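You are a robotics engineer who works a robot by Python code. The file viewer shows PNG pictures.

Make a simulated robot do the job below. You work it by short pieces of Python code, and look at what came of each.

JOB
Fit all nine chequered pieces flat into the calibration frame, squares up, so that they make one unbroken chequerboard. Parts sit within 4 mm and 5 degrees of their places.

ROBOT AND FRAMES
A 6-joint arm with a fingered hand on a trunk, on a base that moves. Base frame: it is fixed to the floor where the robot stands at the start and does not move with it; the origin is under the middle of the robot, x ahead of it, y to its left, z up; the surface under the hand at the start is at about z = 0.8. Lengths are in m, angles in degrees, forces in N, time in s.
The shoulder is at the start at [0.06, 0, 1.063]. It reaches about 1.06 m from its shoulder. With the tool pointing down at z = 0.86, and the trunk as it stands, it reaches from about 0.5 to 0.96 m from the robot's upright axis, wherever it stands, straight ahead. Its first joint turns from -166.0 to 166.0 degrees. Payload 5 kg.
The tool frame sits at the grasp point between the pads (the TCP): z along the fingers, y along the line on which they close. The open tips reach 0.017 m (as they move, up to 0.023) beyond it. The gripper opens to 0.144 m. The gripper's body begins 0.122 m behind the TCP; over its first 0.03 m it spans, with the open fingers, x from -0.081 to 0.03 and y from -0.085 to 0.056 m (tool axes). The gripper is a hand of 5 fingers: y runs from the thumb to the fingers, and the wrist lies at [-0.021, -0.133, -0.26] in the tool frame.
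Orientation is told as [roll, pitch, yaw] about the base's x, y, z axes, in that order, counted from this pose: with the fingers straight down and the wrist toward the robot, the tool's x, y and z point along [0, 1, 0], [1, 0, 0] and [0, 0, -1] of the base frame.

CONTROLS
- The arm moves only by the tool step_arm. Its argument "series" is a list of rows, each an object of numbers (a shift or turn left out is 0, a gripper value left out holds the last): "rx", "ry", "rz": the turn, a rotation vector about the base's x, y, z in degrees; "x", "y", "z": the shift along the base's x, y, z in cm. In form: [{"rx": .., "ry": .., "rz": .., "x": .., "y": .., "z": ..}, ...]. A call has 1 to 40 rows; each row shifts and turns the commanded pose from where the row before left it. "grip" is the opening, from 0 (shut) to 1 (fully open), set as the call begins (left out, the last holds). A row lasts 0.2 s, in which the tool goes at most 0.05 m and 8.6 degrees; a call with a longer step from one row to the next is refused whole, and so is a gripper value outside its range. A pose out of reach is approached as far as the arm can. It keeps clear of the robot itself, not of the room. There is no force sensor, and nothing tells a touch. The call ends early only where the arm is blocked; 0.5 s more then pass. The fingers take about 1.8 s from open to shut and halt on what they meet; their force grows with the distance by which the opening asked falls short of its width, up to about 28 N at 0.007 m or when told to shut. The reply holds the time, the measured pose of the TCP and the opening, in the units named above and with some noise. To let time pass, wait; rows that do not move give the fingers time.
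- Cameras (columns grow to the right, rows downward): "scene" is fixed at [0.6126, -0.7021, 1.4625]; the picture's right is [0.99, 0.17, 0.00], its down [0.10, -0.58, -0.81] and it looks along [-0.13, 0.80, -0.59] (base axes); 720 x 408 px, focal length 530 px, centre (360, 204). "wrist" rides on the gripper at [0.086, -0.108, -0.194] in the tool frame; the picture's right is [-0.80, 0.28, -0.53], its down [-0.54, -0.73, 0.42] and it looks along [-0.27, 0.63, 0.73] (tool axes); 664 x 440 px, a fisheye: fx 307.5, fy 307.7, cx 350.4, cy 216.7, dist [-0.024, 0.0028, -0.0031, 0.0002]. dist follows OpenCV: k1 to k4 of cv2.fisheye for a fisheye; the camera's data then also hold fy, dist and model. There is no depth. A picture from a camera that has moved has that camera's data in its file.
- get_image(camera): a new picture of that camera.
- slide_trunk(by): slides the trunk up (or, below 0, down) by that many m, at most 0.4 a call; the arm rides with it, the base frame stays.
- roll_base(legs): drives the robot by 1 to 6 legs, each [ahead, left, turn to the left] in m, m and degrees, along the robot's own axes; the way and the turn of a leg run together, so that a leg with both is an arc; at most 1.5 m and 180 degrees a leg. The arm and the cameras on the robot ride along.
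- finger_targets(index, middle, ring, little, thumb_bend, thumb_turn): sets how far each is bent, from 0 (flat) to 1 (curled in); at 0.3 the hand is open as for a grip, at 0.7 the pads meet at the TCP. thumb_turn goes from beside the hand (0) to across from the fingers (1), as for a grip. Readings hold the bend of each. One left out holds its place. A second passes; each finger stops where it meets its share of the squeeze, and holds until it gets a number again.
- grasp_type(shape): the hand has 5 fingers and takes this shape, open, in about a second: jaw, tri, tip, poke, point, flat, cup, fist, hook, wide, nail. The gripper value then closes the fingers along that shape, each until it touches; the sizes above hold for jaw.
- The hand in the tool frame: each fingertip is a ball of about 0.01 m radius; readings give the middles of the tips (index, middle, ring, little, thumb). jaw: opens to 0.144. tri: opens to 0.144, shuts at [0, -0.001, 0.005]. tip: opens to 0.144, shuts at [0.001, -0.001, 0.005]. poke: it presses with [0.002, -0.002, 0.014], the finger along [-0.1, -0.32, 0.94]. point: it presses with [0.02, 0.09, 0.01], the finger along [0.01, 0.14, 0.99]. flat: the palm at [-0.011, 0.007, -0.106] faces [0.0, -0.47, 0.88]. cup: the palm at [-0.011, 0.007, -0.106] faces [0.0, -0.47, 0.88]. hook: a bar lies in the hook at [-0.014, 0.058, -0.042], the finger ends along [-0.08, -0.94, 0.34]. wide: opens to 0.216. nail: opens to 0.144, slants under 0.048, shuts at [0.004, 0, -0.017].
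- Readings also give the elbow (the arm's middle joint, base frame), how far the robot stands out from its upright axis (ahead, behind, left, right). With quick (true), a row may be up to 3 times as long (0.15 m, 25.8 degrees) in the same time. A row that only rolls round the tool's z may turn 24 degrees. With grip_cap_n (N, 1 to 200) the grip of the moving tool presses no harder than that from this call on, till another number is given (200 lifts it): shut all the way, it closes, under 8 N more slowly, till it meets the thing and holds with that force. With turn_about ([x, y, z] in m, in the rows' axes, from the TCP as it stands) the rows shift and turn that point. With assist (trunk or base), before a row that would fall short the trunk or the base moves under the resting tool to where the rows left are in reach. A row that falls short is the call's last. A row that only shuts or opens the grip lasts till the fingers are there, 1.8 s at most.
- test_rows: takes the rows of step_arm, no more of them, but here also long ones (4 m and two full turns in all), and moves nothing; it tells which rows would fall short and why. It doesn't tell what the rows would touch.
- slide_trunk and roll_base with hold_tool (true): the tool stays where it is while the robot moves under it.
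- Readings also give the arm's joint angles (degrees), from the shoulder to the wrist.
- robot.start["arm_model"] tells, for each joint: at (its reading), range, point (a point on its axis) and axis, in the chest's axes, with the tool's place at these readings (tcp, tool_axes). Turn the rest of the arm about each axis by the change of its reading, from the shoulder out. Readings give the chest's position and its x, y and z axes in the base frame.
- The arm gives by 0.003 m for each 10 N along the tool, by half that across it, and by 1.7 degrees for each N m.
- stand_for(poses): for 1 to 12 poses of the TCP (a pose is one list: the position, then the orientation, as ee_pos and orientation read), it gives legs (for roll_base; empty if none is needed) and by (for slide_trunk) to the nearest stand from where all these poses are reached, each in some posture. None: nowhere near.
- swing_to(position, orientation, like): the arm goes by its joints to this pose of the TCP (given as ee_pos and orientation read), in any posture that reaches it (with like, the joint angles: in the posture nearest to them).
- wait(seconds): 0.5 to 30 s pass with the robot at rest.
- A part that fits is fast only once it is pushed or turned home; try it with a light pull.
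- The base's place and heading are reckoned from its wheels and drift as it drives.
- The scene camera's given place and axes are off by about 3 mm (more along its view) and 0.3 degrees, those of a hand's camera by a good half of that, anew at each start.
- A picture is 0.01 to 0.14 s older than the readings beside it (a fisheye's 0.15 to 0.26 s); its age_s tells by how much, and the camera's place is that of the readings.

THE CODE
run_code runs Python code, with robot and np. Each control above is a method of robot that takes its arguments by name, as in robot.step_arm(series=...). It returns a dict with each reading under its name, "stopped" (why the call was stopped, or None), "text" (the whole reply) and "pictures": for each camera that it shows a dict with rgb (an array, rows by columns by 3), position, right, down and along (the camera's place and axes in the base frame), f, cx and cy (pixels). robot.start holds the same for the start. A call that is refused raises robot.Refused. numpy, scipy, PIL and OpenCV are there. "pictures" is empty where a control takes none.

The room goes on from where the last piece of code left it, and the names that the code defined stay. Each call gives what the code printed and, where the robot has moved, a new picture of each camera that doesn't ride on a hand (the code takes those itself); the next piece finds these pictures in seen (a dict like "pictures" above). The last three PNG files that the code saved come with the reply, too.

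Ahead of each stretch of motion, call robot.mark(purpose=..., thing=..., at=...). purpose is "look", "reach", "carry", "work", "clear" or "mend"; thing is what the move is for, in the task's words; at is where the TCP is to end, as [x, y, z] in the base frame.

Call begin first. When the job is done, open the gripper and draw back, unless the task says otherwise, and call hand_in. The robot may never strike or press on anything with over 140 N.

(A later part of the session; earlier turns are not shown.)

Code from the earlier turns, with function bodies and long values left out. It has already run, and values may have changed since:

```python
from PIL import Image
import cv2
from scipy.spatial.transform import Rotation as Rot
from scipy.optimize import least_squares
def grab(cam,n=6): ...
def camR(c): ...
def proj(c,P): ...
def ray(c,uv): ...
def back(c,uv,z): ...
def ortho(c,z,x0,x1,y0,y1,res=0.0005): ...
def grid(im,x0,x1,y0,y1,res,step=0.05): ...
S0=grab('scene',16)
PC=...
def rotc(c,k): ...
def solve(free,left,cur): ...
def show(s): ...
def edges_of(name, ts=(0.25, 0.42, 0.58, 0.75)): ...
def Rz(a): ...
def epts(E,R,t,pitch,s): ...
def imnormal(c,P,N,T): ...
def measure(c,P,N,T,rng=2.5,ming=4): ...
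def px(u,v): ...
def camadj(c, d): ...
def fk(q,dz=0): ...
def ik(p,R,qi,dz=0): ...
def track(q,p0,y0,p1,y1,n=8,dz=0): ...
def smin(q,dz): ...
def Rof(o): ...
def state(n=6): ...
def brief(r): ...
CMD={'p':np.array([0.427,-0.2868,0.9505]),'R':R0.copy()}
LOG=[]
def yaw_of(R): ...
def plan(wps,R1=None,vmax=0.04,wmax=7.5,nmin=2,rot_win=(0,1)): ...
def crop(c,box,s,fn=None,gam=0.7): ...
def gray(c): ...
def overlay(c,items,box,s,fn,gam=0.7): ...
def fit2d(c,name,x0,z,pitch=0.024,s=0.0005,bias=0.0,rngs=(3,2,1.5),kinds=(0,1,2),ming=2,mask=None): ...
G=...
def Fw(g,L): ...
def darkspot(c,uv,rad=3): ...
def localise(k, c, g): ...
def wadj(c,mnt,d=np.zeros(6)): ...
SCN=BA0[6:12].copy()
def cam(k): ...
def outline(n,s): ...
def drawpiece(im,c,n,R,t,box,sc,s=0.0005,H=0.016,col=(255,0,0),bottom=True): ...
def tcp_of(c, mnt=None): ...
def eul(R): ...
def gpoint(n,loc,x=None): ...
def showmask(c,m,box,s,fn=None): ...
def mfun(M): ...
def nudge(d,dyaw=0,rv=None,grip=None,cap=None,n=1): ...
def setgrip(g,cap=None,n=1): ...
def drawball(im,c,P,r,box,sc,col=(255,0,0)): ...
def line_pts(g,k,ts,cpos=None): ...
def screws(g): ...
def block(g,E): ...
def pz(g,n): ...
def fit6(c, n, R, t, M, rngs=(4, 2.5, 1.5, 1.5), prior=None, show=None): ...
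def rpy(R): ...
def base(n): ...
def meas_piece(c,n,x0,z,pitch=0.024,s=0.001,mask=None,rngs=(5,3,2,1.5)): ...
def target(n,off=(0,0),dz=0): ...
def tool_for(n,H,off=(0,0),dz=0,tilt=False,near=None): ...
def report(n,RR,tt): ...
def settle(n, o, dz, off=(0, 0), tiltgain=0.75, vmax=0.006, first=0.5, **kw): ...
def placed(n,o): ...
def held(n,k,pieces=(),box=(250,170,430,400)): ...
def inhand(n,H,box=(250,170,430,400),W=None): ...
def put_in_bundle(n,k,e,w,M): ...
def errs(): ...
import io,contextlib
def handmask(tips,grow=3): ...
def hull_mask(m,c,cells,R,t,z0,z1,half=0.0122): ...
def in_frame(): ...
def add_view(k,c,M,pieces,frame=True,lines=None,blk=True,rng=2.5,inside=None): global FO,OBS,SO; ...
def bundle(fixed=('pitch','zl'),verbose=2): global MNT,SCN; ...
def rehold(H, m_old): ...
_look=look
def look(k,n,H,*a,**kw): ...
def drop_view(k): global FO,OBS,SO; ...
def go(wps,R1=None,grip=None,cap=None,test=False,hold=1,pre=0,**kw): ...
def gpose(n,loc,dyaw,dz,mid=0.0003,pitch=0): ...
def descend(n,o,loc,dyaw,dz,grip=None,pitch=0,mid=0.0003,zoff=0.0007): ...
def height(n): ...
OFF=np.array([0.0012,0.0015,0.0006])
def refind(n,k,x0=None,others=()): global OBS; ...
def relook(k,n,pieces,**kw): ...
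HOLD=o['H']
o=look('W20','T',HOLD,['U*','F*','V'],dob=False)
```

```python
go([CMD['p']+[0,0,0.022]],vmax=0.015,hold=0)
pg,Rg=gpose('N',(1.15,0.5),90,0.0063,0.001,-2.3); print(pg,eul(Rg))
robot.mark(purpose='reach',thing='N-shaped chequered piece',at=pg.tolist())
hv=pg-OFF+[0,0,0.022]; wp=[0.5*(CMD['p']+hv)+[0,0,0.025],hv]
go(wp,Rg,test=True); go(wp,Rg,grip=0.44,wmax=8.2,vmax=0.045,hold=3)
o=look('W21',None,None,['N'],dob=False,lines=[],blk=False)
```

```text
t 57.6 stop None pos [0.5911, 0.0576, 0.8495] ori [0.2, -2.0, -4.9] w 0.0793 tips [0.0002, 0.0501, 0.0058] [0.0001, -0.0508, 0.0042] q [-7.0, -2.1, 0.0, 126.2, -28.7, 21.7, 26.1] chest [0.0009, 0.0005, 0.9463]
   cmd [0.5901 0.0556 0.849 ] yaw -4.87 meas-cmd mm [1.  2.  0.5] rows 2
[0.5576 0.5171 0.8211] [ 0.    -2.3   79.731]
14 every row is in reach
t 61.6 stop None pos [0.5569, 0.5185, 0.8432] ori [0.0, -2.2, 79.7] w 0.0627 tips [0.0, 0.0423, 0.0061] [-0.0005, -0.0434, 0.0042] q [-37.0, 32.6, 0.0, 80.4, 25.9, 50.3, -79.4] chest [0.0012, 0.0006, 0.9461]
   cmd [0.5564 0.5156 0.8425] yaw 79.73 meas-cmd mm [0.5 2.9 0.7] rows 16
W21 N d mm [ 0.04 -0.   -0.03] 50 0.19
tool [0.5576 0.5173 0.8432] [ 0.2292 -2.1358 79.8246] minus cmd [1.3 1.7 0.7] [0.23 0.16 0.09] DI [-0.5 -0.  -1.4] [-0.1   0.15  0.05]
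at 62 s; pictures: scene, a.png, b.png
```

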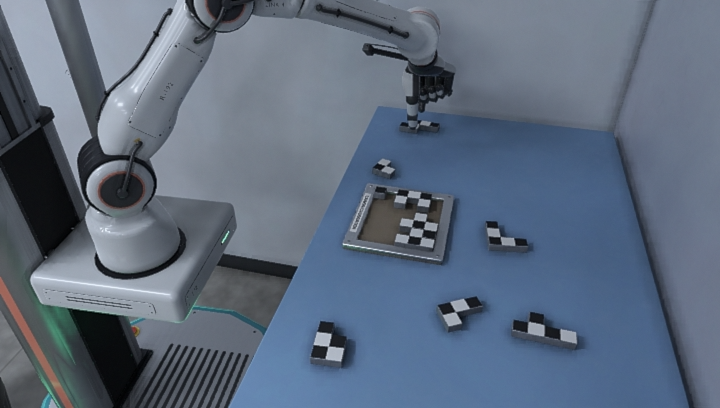

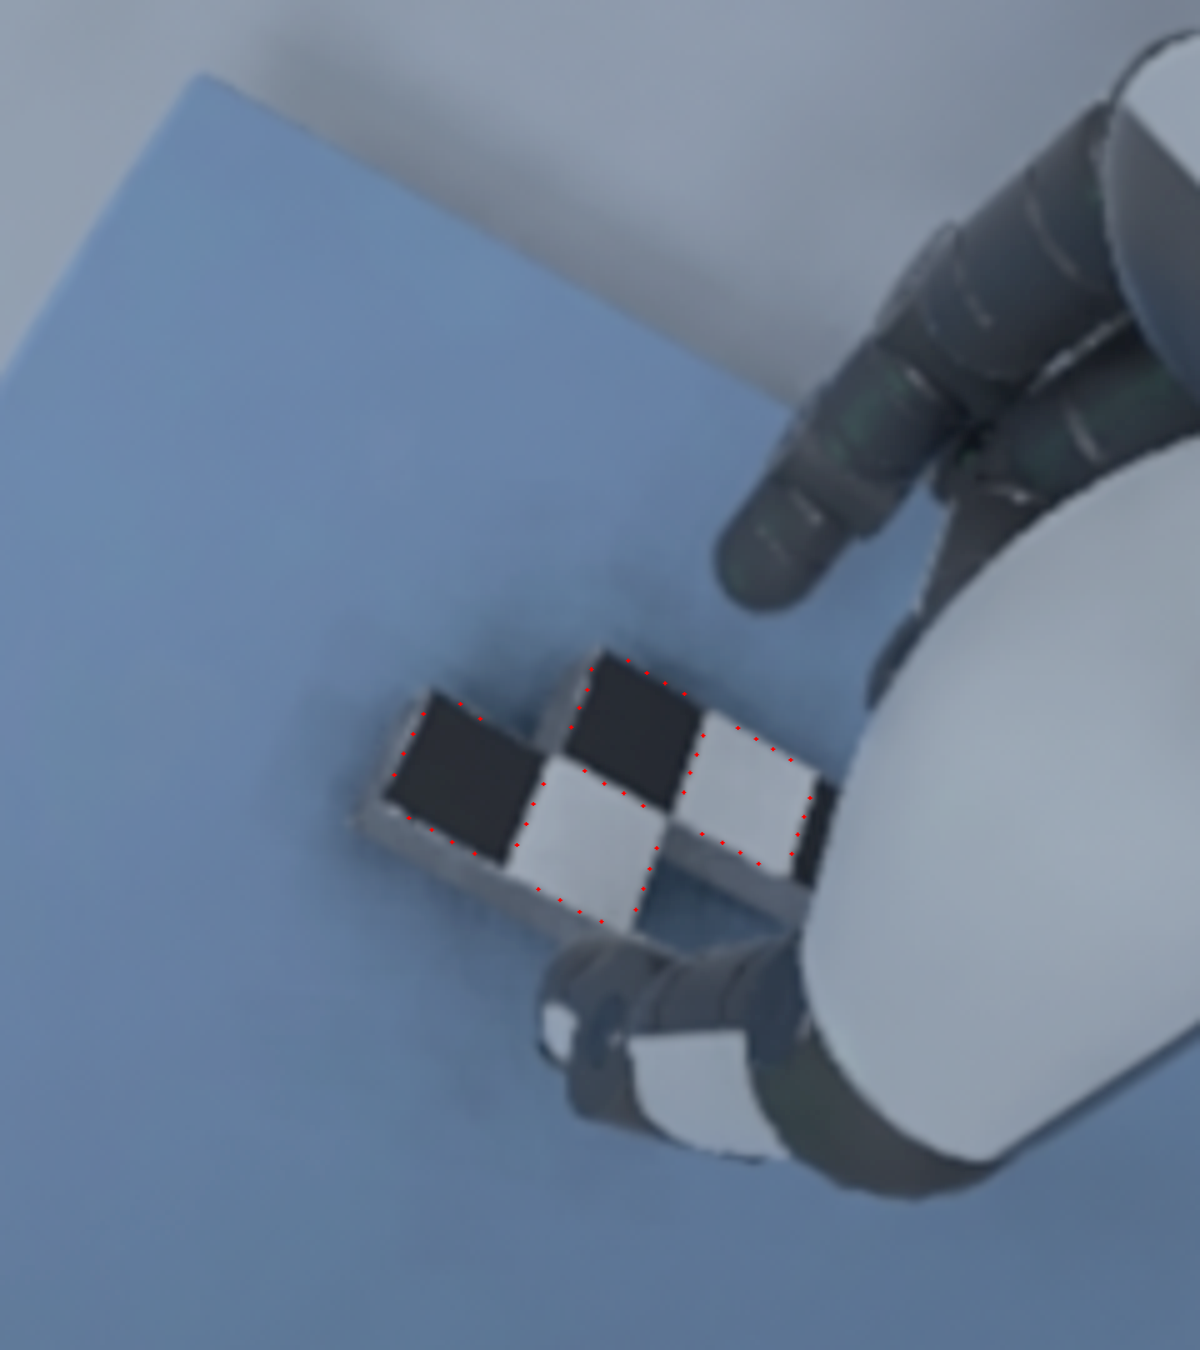

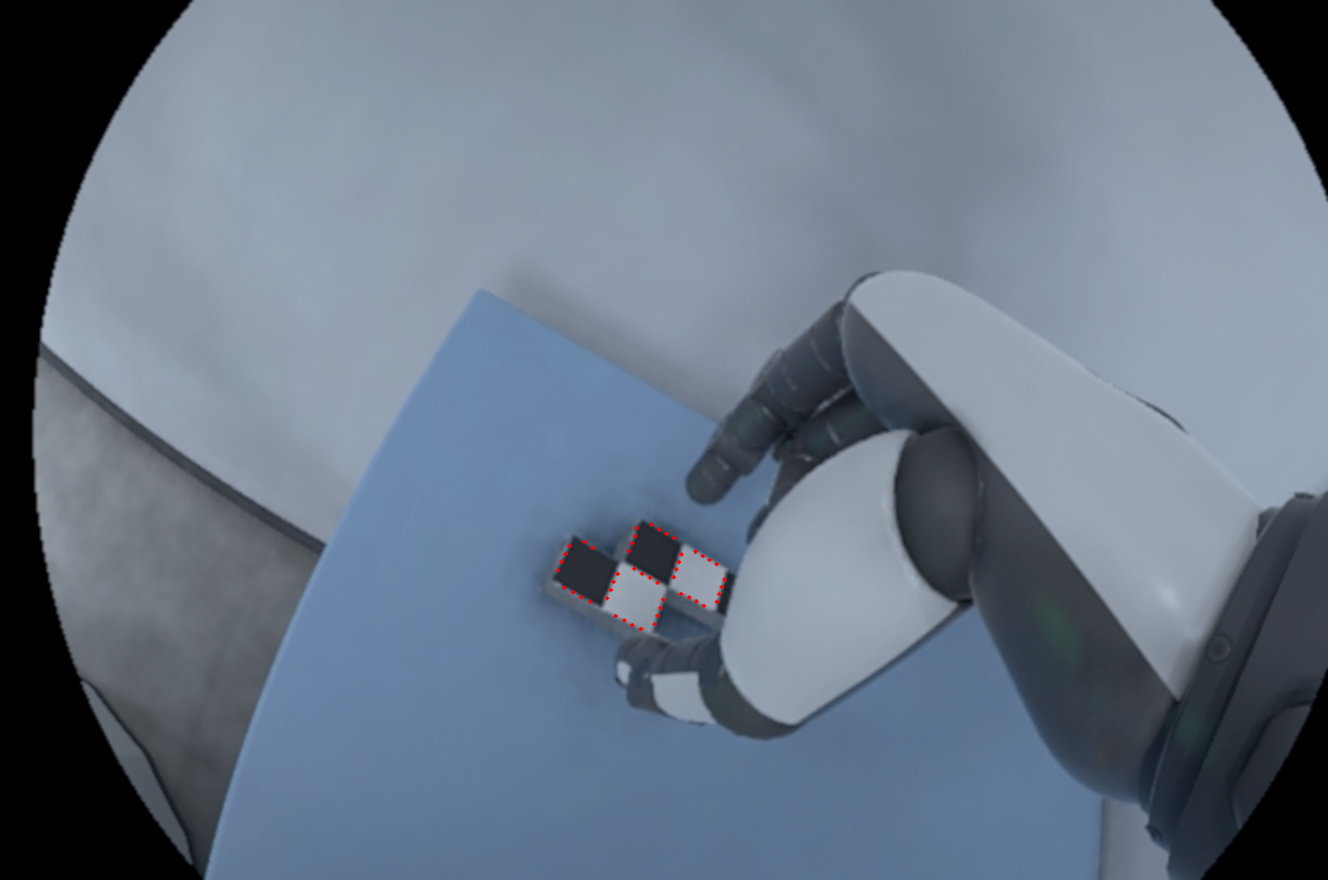

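```python
def descend(n,o,loc,dyaw,dz,grip=None,pitch=0,mid=0.0003,zoff=0.0007):
    pg,Rg=gpose(n,loc,dyaw,dz,mid,pitch); d=pg-o['p']; d[2]=pg[2]-zoff-CMD['p'][2]; dR=Rg@o['R'].T; print('descend mm',np.round(d*1000,1),'to',pg)
    return go([CMD['p']+np.r_[d[:2],0.3*d[2]],CMD['p']+d],dR@CMD['R'],grip=grip,vmax=0.01,rot_win=(0,0.6),hold=2)
descend('N',o,(1.15,0.5),90,0.0061,pitch=-2.3,mid=0.001)
height('N')
```

```text
descend mm [  0.1  -0.2 -22.3] to [0.5577 0.5172 0.8209]
t 62.9 stop None pos [0.5579, 0.5174, 0.8198] ori [-0.2, -2.4, 79.8] w 0.0627 tips [0.0, 0.0423, 0.0061] [-0.0005, -0.0434, 0.0042] q [-37.0, 33.6, 0.0, 82.2, 28.6, 47.4, -81.4] chest [0.0012, 0.0007, 0.946]
   cmd [0.5565 0.5154 0.8202] yaw 79.59 meas-cmd mm [ 1.4  2.  -0.4] rows 6
TCP over top mm: by picture 6.1, by reading 5.0, by camera pose 6.0
tips in piece mm [array([28.1, 51.8,  1.5]), array([ 28.8, -33.9,   0.2])]
at 63 s; pictures: scene
```

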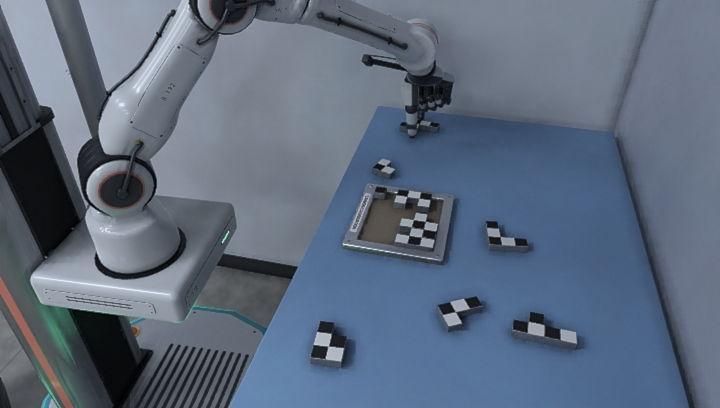

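```python
setgrip(0,10)
HOLD,Wg,Mg=held('N','Wg')
pt,Rt=tool_for('N',HOLD,dz=0.0,tilt=True); print(pt,eul(Rt))
robot.mark(purpose='carry',thing='N-shaped chequered piece',at=pt.tolist())
go([CMD['p']+[0,0,0.012]],vmax=0.008)
HOLD=inhand('N',HOLD)
```

```text
t 64.2 stop None pos [0.558, 0.5174, 0.8199] ori [-0.3, -2.4, 79.8] w 0.0458 tips [0.0004, 0.0308, 0.0055] [0.0002, -0.0334, 0.0034] q [-37.0, 33.6, 0.0, 82.2, 28.6, 47.4, -81.4] chest [0.0013, 0.0007, 0.946]
tool [0.5575 0.5168 0.821 ] [-0.3188 -2.2039 79.8345] piece [-0.    0.24 -9.61] top over its rest mm -0.13 moved [-0.8 -1.2  0.7] {'n': 65, 'rms': 0.07, 'sd_mm': array([0.81, 0.79, 1.48]), 'sd_deg': array([0.78, 0.98, 0.28])}
tips in piece mm [array([28.3, 42.3,  2. ]), array([ 27.9, -21.9,   1.6])]
[0.5398 0.0718 0.826 ] [ -0.5568  -2.2082 -95.1623]
t 65.2 stop None pos [0.5575, 0.5165, 0.8319] ori [-0.3, -2.4, 79.7] w 0.0456 tips [-0.0002, 0.0313, 0.0049] [0.0002, -0.0334, 0.0034] q [-36.9, 32.8, 0.0, 81.6, 27.3, 48.6, -80.5] chest [0.0012, 0.0007, 0.946]
   cmd [0.5565 0.5154 0.8322] yaw 79.59 meas-cmd mm [ 1.   1.1 -0.3] rows 3
piece [  0.24   1.2  -10.16] top over its rest mm 12.82 {'n': 65, 'rms': 0.08, 'sd_mm': array([0.86, 0.85, 1.57]), 'sd_deg': array([0.87, 0.97, 0.29])} slip mm [ 0.23 -0.4  -1.54] [-0.13  0.96  0.58]
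at 65 s; pictures: scene, a.png
```

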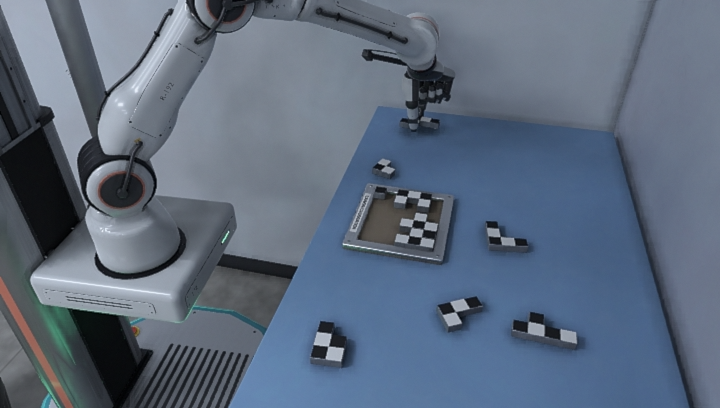

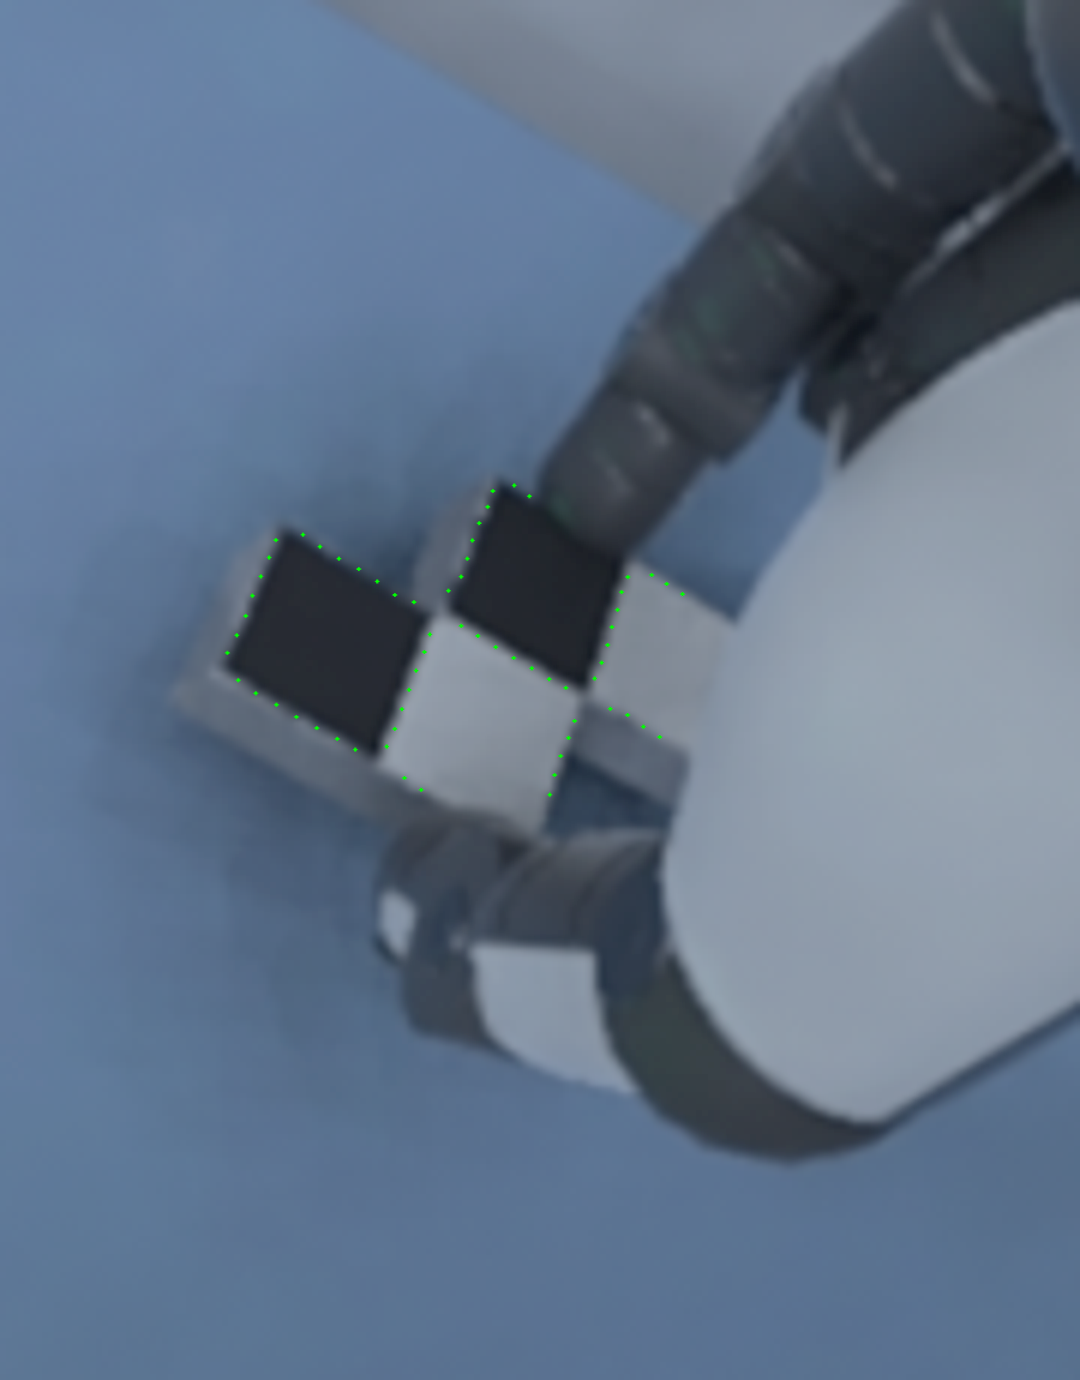

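```python
def inhand_z(H,n,loc): return (H[1]+H[0]@np.r_[np.array(loc)*0.024,0])[2]
print('top under TCP mm',inhand_z(HOLD,'N',(1.15,0.5))*1000)
pt,Rt=tool_for('N',HOLD,dz=0.02,tilt=True); b=pt-OFF; a=CMD['p']
dy=(yaw_of(Rt)-yaw_of(CMD['R'])); print(dy,pt,eul(Rt))
wp=[a+[0,0,0.03],np.r_[b[:2],b[2]+0.018],b]
go(wp,(Rt,dy),vmax=0.035,wmax=8.0,rot_win=(0.03,0.95),test=True)
go(wp,(Rt,dy),vmax=0.035,wmax=8.0,rot_win=(0.03,0.95),hold=3)
o=look('W22','N',HOLD,['U*','F*','T*','L4','Y','P','V'],dob=True); errs()
print('top under TCP mm',inhand_z(o['H'],'N',(1.15,0.5))*1000)
S=grab('scene',12); im=crop(S,(345,190,455,270),11).copy(); drawpiece(im,camadj(S,SCN),'N',o['RR'],o['tt'],(345,190),11,bottom=False); Image.fromarray(im).save('c.png')
```

```text
top under TCP mm 4.655245643691871
-174.17668246234865 [0.5396 0.0714 0.8444] [ -1.5355  -2.0634 -94.5885]
27 every row is in reach
t 71.3 stop None pos [0.5377, 0.0716, 0.8447] ori [-1.5, -2.1, -94.6] w 0.0446 tips [0.001, 0.0316, 0.0049] [0.0002, -0.0334, 0.0034] q [-24.2, 17.6, 0.0, 102.3, -64.3, 100.9, 97.8] chest [-0.0004, 0.0011, 0.9462]
   cmd [0.5384 0.0699 0.8438] yaw -94.59 meas-cmd mm [-0.7  1.7  0.9] rows 30
W22 U* d mm [0.   0.03 0.03] 47 0.13
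W22 F* d mm [ 0.11  0.08 -0.09] 43 0.16
W22 T* d mm [ 0.04 -0.05 -0.01] 39 0.18
W22 L4 d mm [ 0.1  -0.13  0.16] 44 0.19
W22 Y d mm [-0.16 -0.31  0.21] 57 0.22
W22 P d mm [ 0.31  0.03 -0.45] 40 0.13
W22 V d mm [-0.12 -0.04  0.03] 60 0.14
{'zt': 815.26, 'sw': 0.88, 'sb': 1.17, 'bS': 0.07, 'bW': -0.1, 'fx': 560.64, 'fy': 129.69, 'fa': -4.66, 'zr': 810.89, 'zb': 820.06, 'sx': 84.21, 'sy': 94.17, 'lL': -91.47, 'lR': -78.31, 'ia': 73.12, 'ib': 84.75, 'zeta': 1.66, 'sd': 0.63, 'lh': 65.11}
mount [2.0564 0.7255 0.3755] [-0.1106 -0.1719  0.1315]
worst {('W6', 'iR'): 0.95, ('W7', 'iB'): 1.92, ('W7', 'iR'): 1.16, ('W7', 'lT'): 0.95, ('W19', 'iL'): 0.97, ('W20', 'iL'): 0.99, ('W22', 'iL'): 2.06, ('W22', 'iR'): 0.97, ('S0', 'screws'): 0.97, ('W5', 'screws'): 1.0, ('W6', 'screws'): 1.03, ('W7', 'screws'): 0.9, ('W10', 'screws'): 1.04, ('W11', 'screws'): 1.03, ('W12', 'screws'): 1.07, ('W22', 'screws'): 1.78}
tool [0.5389 0.0713 0.8452] [ -1.5784  -2.1649 -94.5414] minus cmd [0.5 1.5 1.4] [-0.04 -0.1   0.05] DI [ 0.7 -0.2 -0.5] [-0.01  0.12 -0.05]
N error in frame axes mm [-0.27 -0.54 19.67] deg [0.27 0.02 0.7 ]
{'n': 56, 'rms': 0.074, 'sd_mm': array([0.85, 0.93, 1.61]), 'sd_deg': array([0.72, 0.79, 0.3 ])} slip mm [-0.03 -0.05  0.68] [ 0.35  0.05 -0.63]
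U error in frame axes mm [-0.37  0.35  0.  ] deg [ 0.    0.   -0.54]
F error in frame axes mm [0.16 0.55 0.  ] deg [ 0.    0.   -0.03]
T error in frame axes mm [-0.   -0.78  0.  ] deg [0.   0.   0.08]
top under TCP mm 5.438099188971195
at 71 s; pictures: scene, a.png, b.png, c.png
```

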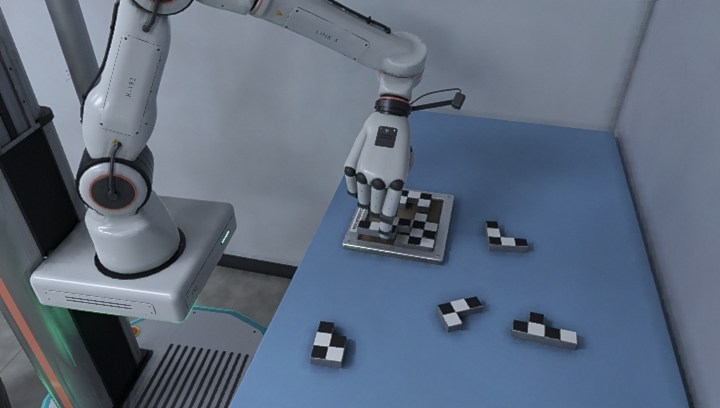

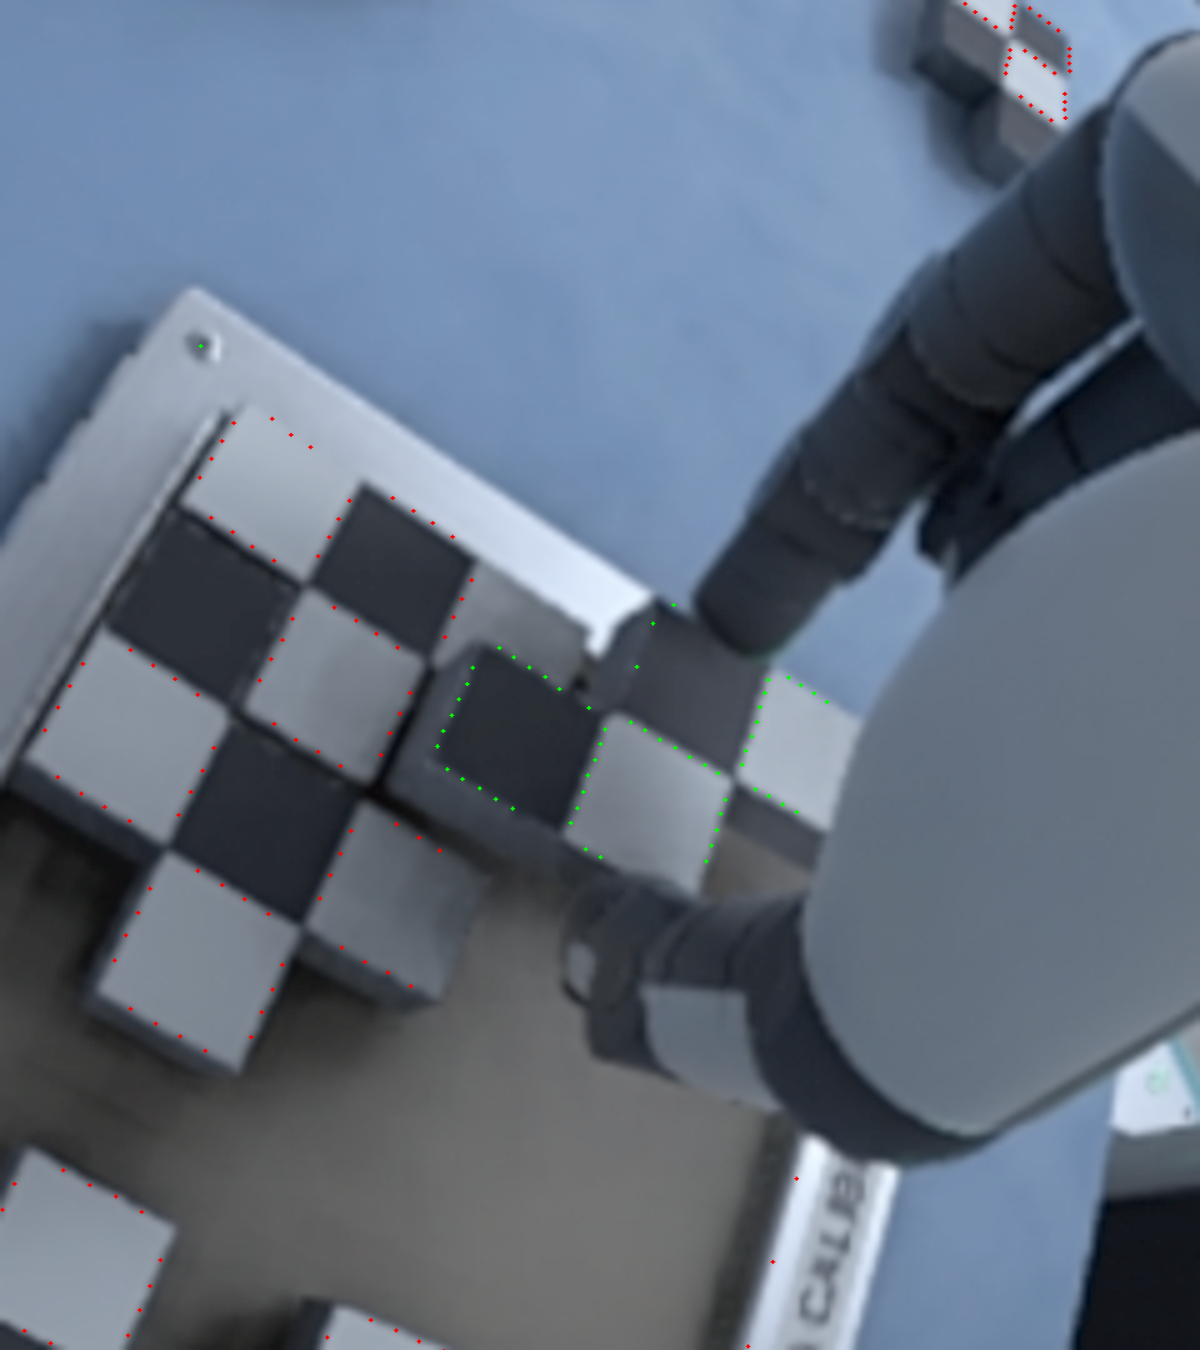

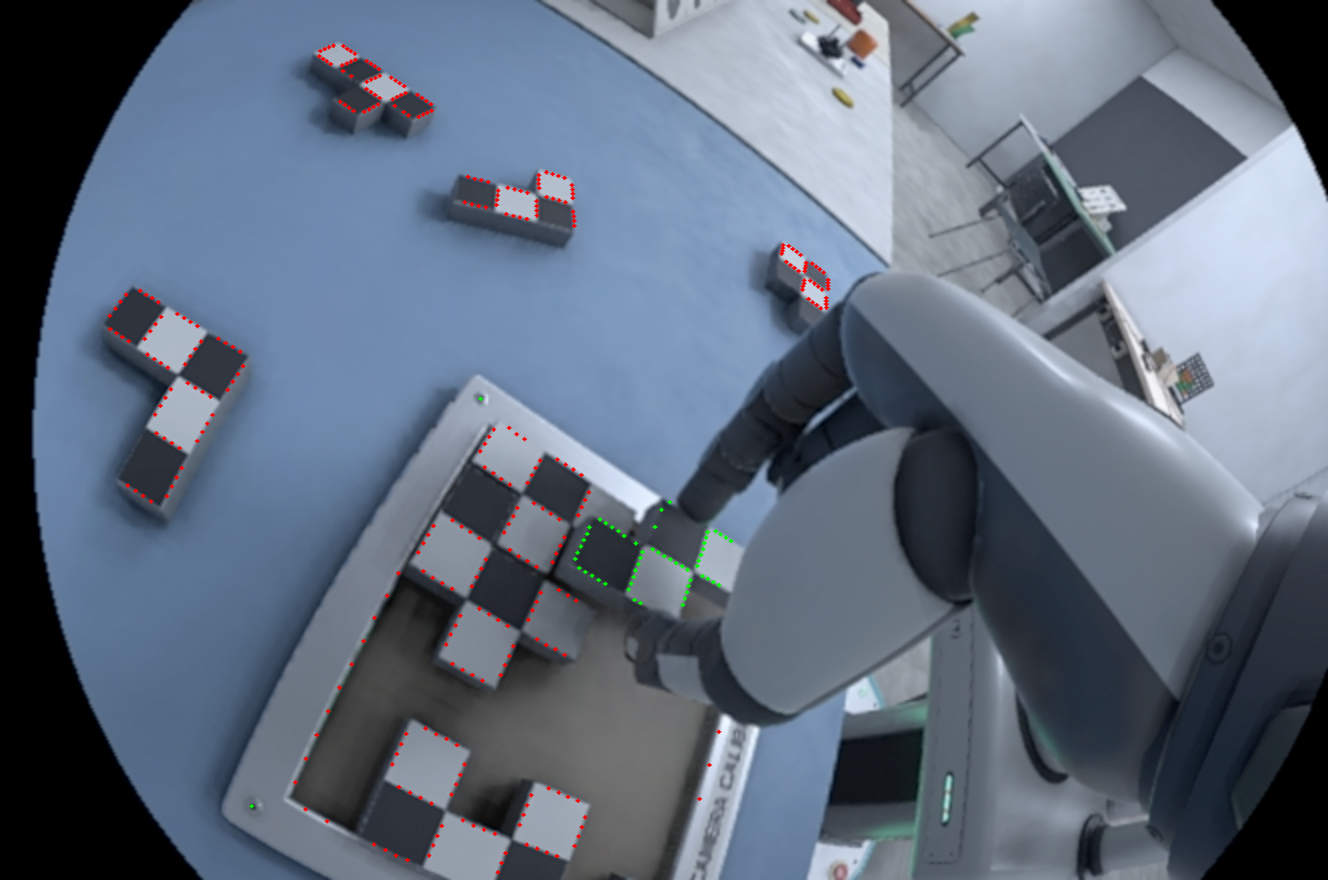

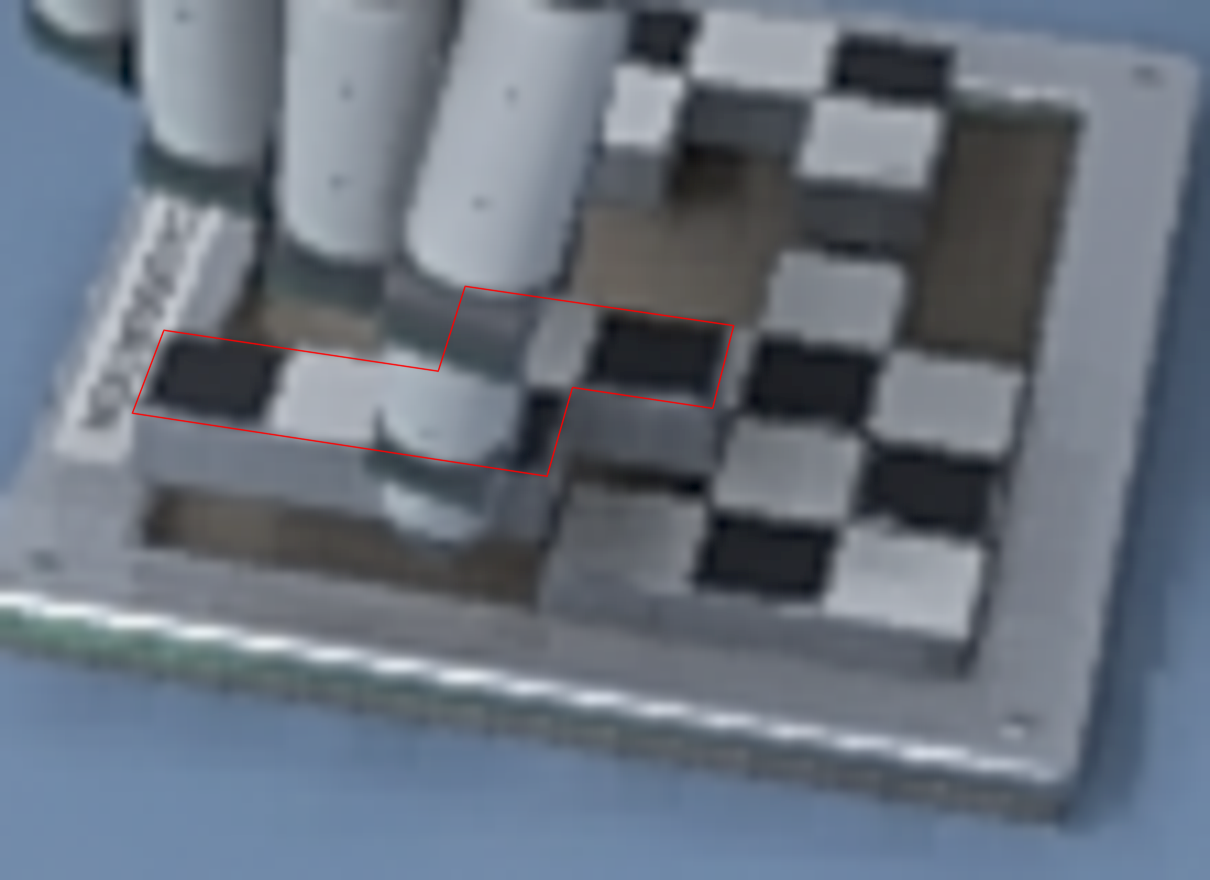

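```python
def fitm(views,n,R,t,rngs=(2,1.5,1.5),zprior=None,tiltprior=None,show=None,wk=(1,0.8,0.35)):
    # views: (camera, mask, bias, weight); zprior=(local point in cells, world z, sigma)
    E=edges_of(n,(0.15,0.26,0.38,0.5,0.62,0.74,0.85)); s=np.where(E[:,6:7]==1,G['sw'],G['sb']); cm=np.r_[np.mean(PC[n][0],0)*0.024,0]
    def pose(x): RR=Rot.from_rotvec(x[3:]).as_matrix()@R; return RR,t+R@cm+x[:3]-RR@cm
    x=np.zeros(6)
    for rng in rngs:
        P,N,T=epts(E,*pose(x),0.024,s); ms=[]
        for c,M,b,wt in views:
            mf=mfun(M); m,nn,ok,st=measure(c,P,N,T,rng,1.5); ok&=mf(P,m)&mf(P,proj(c,P))
            ms.append((m,nn,ok,wt*(np.minimum(st/20,1)*np.array(wk)[E[:,6].astype(int)])[ok]))
        def f(x):
            RR,tt=pose(x); P,_,_=epts(E,RR,tt,0.024,s)
            out=[(((m-proj(v[0],P))*nn).sum(1)-v[2])[ok]*w for v,(m,nn,ok,w) in zip(views,ms)]
            if zprior: out.append([0.3*((tt+RR@np.r_[np.array(zprior[0])*0.024,0])[2]-zprior[1])/zprior[2]])
            if tiltprior: out.append(0.3*RR[:2,2]/np.radians(tiltprior))
            return np.concatenate(out)
        r=least_squares(f,x,loss='soft_l1',f_scale=0.2,x_scale=[1e-3]*3+[0.02]*3); x=r.x
    sd=0.3*np.sqrt(np.diag(np.linalg.inv(r.jac.T@r.jac))); RR,tt=pose(x)
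    if show is not None: show+= [m[ok] for m,nn,ok,w in ms]
    return RR,tt,dict(n=[int(q[2].sum()) for q in ms],rms=round(float(np.sqrt(np.mean(r.fun**2))),3),sd_mm=np.round(sd[:3]*1000,2),sd_deg=np.round(np.degrees(sd[3:]),2))
def scenemask(p,R,tips):
    m=np.zeros((408,720),np.uint8); c=camadj(S0,SCN); it=np.array(tips[0]); th=np.array(tips[4])
    def caps(a,b,ra,rb):
        for t in np.linspace(0,1,14):
            P=p+R@(np.array(a)*(1-t)+np.array(b)*t); uv=proj(c,P); rr=530*(ra*(1-t)+rb*t)/np.linalg.norm(P-c['position'])
            cv2.circle(m,(int(uv[0]*16-8),int(uv[1]*16-8)),int((rr+1.2)*16),1,-1,8,4)
    mcp=np.array([0.001,-0.042+0.42*th[1],-0.066]); ip=np.array([0.002,-0.02+0.75*th[1],-0.022])
    caps(th,ip,0.011,0.012); caps(ip,mcp,0.012,0.014); caps(mcp,[0,-0.035,-0.135],0.018,0.025)
    k2=it+[0.001,0.014,-0.016]; k1=np.array([0.006,0.045+0.6*it[1],-0.042]); k0=np.array([0.01,0.045,-0.1])
    caps(it,k2,0.0095,0.011); caps(k2,k1,0.011,0.012); caps(k1,k0,0.012,0.016)
    for x,dz in((-0.014,0),(-0.037,-0.008),(-0.058,-0.02)):
        caps([x,0.04,-0.1+dz],[x,0.035,-0.05+dz],0.014,0.013); caps([x,0.035,-0.05+dz],[x,0.005,-0.05+dz],0.013,0.012); caps([x,0.005,-0.05+dz],[x,-0.008,-0.07+dz],0.012,0.011)
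    for x in(-0.055,-0.03,0,0.01): caps([x,0.03,-0.11],[x,-0.1,-0.22],0.024,0.035)
    return m>0
def both(k,n,o,loc=None,ztool=None,zs=0.0006,box=(345,175,465,270),pieces=None):
    S=grab('scene',16); Ms=scenemask(o['p'],o['R'],LOG[-1]['fingertips']); Mh=Ms.astype(np.uint8)
    hull_mask(Mh,camadj(S,SCN),PC[n][0],o['RR'],o['tt'],0.001,-0.016,0.0135)
    with contextlib.redirect_stdout(io.StringIO()):
        its=add_view(k,S,Mh>0,[q+'*' for q in in_frame()] if pieces is None else pieces,lines=[],rng=1.5)
    bundle(verbose=0); cw=cam(o['k']); p,R=tcp_of(cw); sh=[]
    RR,tt,info=fitm([(cw,o['M'],G['bW'],1),(cam(k),Ms,G['bS'],1)],n,R@o['H'][0],p+R@o['H'][1],zprior=(loc,p[2]-ztool,zs) if ztool else None,show=sh)
    q=dict(o); q.update(p=p,R=R,RR=RR,tt=tt,H=(R.T@RR,R.T@(tt-p))); q['e'],q['w']=report(n,RR,tt); print('  both:',info, 'top under TCP %.2f'%(inhand_z(q['H'],n,loc or np.mean(PC[n][0],0))*1000))
    im=overlay(S,its+[(sh[1],(0,255,0))],box,10,None); mm=np.kron(Ms[box[1]:box[3],box[0]:box[2]],np.ones((10,10)))>0; im[mm]=(im[mm]*0.8+np.array([40,0,0])).astype(np.uint8); Image.fromarray(im).save('c.png')
    return q
_look0=_look
def look(k,n,H,*a,**kw):
    o=_look0(k,n,H,*a,**kw); o['k']=k; return o
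o['k']='W22'
q=both('S22','N',o)
q=both('S22','N',o,(1.15,0.5),0.0056)
```

```text
N error in frame axes mm [-0.17 -0.4  19.91] deg [0.58 0.29 0.58]
  both: {'n': [56, 71], 'rms': 0.072, 'sd_mm': array([0.13, 0.14, 0.21]), 'sd_deg': array([0.64, 0.52, 0.27])} top under TCP 5.45
N error in frame axes mm [-0.19 -0.42 19.87] deg [0.57 0.33 0.57]
  both: {'n': [56, 71], 'rms': 0.073, 'sd_mm': array([0.12, 0.13, 0.21]), 'sd_deg': array([0.64, 0.52, 0.27])} top under TCP 5.24
at 71 s; pictures: c.png
```

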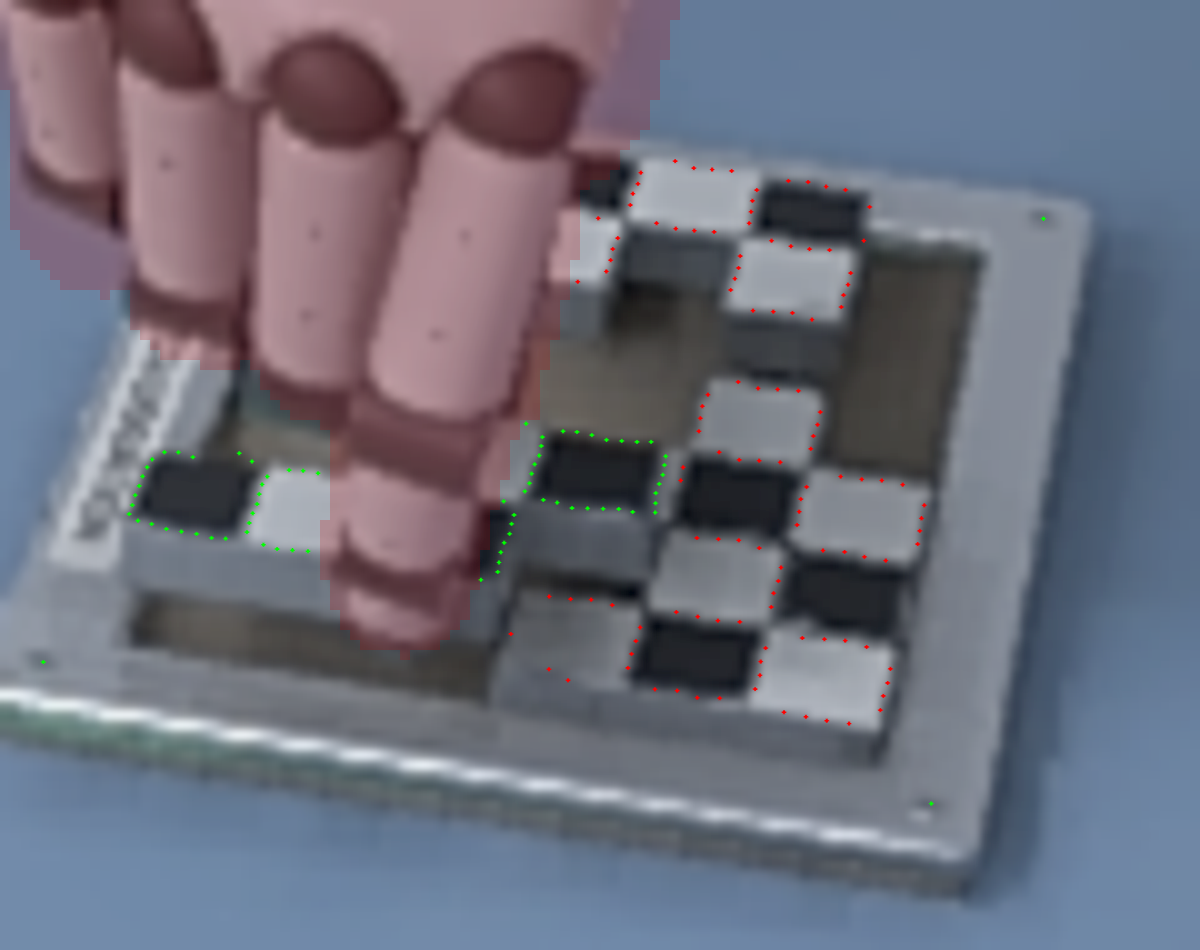

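```python
o=q; HOLD=o['H']
settle('N',o,0.0085,off=(0.0,-0.0002),tiltgain=0.5,vmax=0.005,hold=3)
o=look('W23','N',HOLD,['U*','F*','T*','L4','Y','P','V'],dob=False,lines=['iR','iT'])
o=both('S22','N',o,(1.15,0.5),0.0053)
```

```text
move mm [  0.22   0.18 -11.37] turn [-0.28 -0.16 -0.57]
t 72.8 stop None pos [0.54, 0.07, 0.8341] ori [-1.4, -2.2, -94.9] w 0.0446 tips [0.001, 0.0316, 0.0049] [0.0002, -0.0334, 0.0034] q [-24.1, 18.7, 0.0, 102.4, -63.7, 99.8, 99.3] chest [-0.0004, 0.0011, 0.9462]
   cmd [0.5386 0.07   0.8325] yaw -95.17 meas-cmd mm [ 1.4 -0.   1.6] rows 7
W23 U* d mm [-0.03  0.02  0.01] 47 0.15
W23 F* d mm [ 0.1   0.06 -0.05] 46 0.2
W23 T* d mm [ 0.1  -0.11  0.1 ] 32 0.16
W23 L4 d mm [ 0.05 -0.11  0.13] 48 0.26
W23 Y d mm [-0.16 -0.19  0.16] 55 0.22
W23 P d mm [ 0.18 -0.09  0.35] 36 0.11
W23 V d mm [-0.09 -0.02 -0.01] 61 0.16
tool [0.5398 0.0716 0.8342] [ -1.5852  -2.226  -95.0121] minus cmd [1.2 1.5 1.8] [-0.21  0.12  0.16] DI [ 0.5 -0.3 -0.3] [-0.03 -0.03  0.01]
N error in frame axes mm [ 1.02 -0.    9.11] deg [0.39 0.07 0.13]
{'n': 51, 'rms': 0.082, 'sd_mm': array([0.82, 0.9 , 1.56]), 'sd_deg': array([0.89, 0.67, 0.36])} slip mm [ 0.19 -0.14 -0.37] [-0.11  0.27 -0.01]
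N error in frame axes mm [ 0.79 -0.2   8.78] deg [ 0.54  0.63 -0.04]
  both: {'n': [51, 65], 'rms': 0.146, 'sd_mm': array([0.13, 0.15, 0.21]), 'sd_deg': array([0.94, 0.54, 0.36])} top under TCP 5.37
at 73 s; pictures: scene, a.png, b.png, c.png
```

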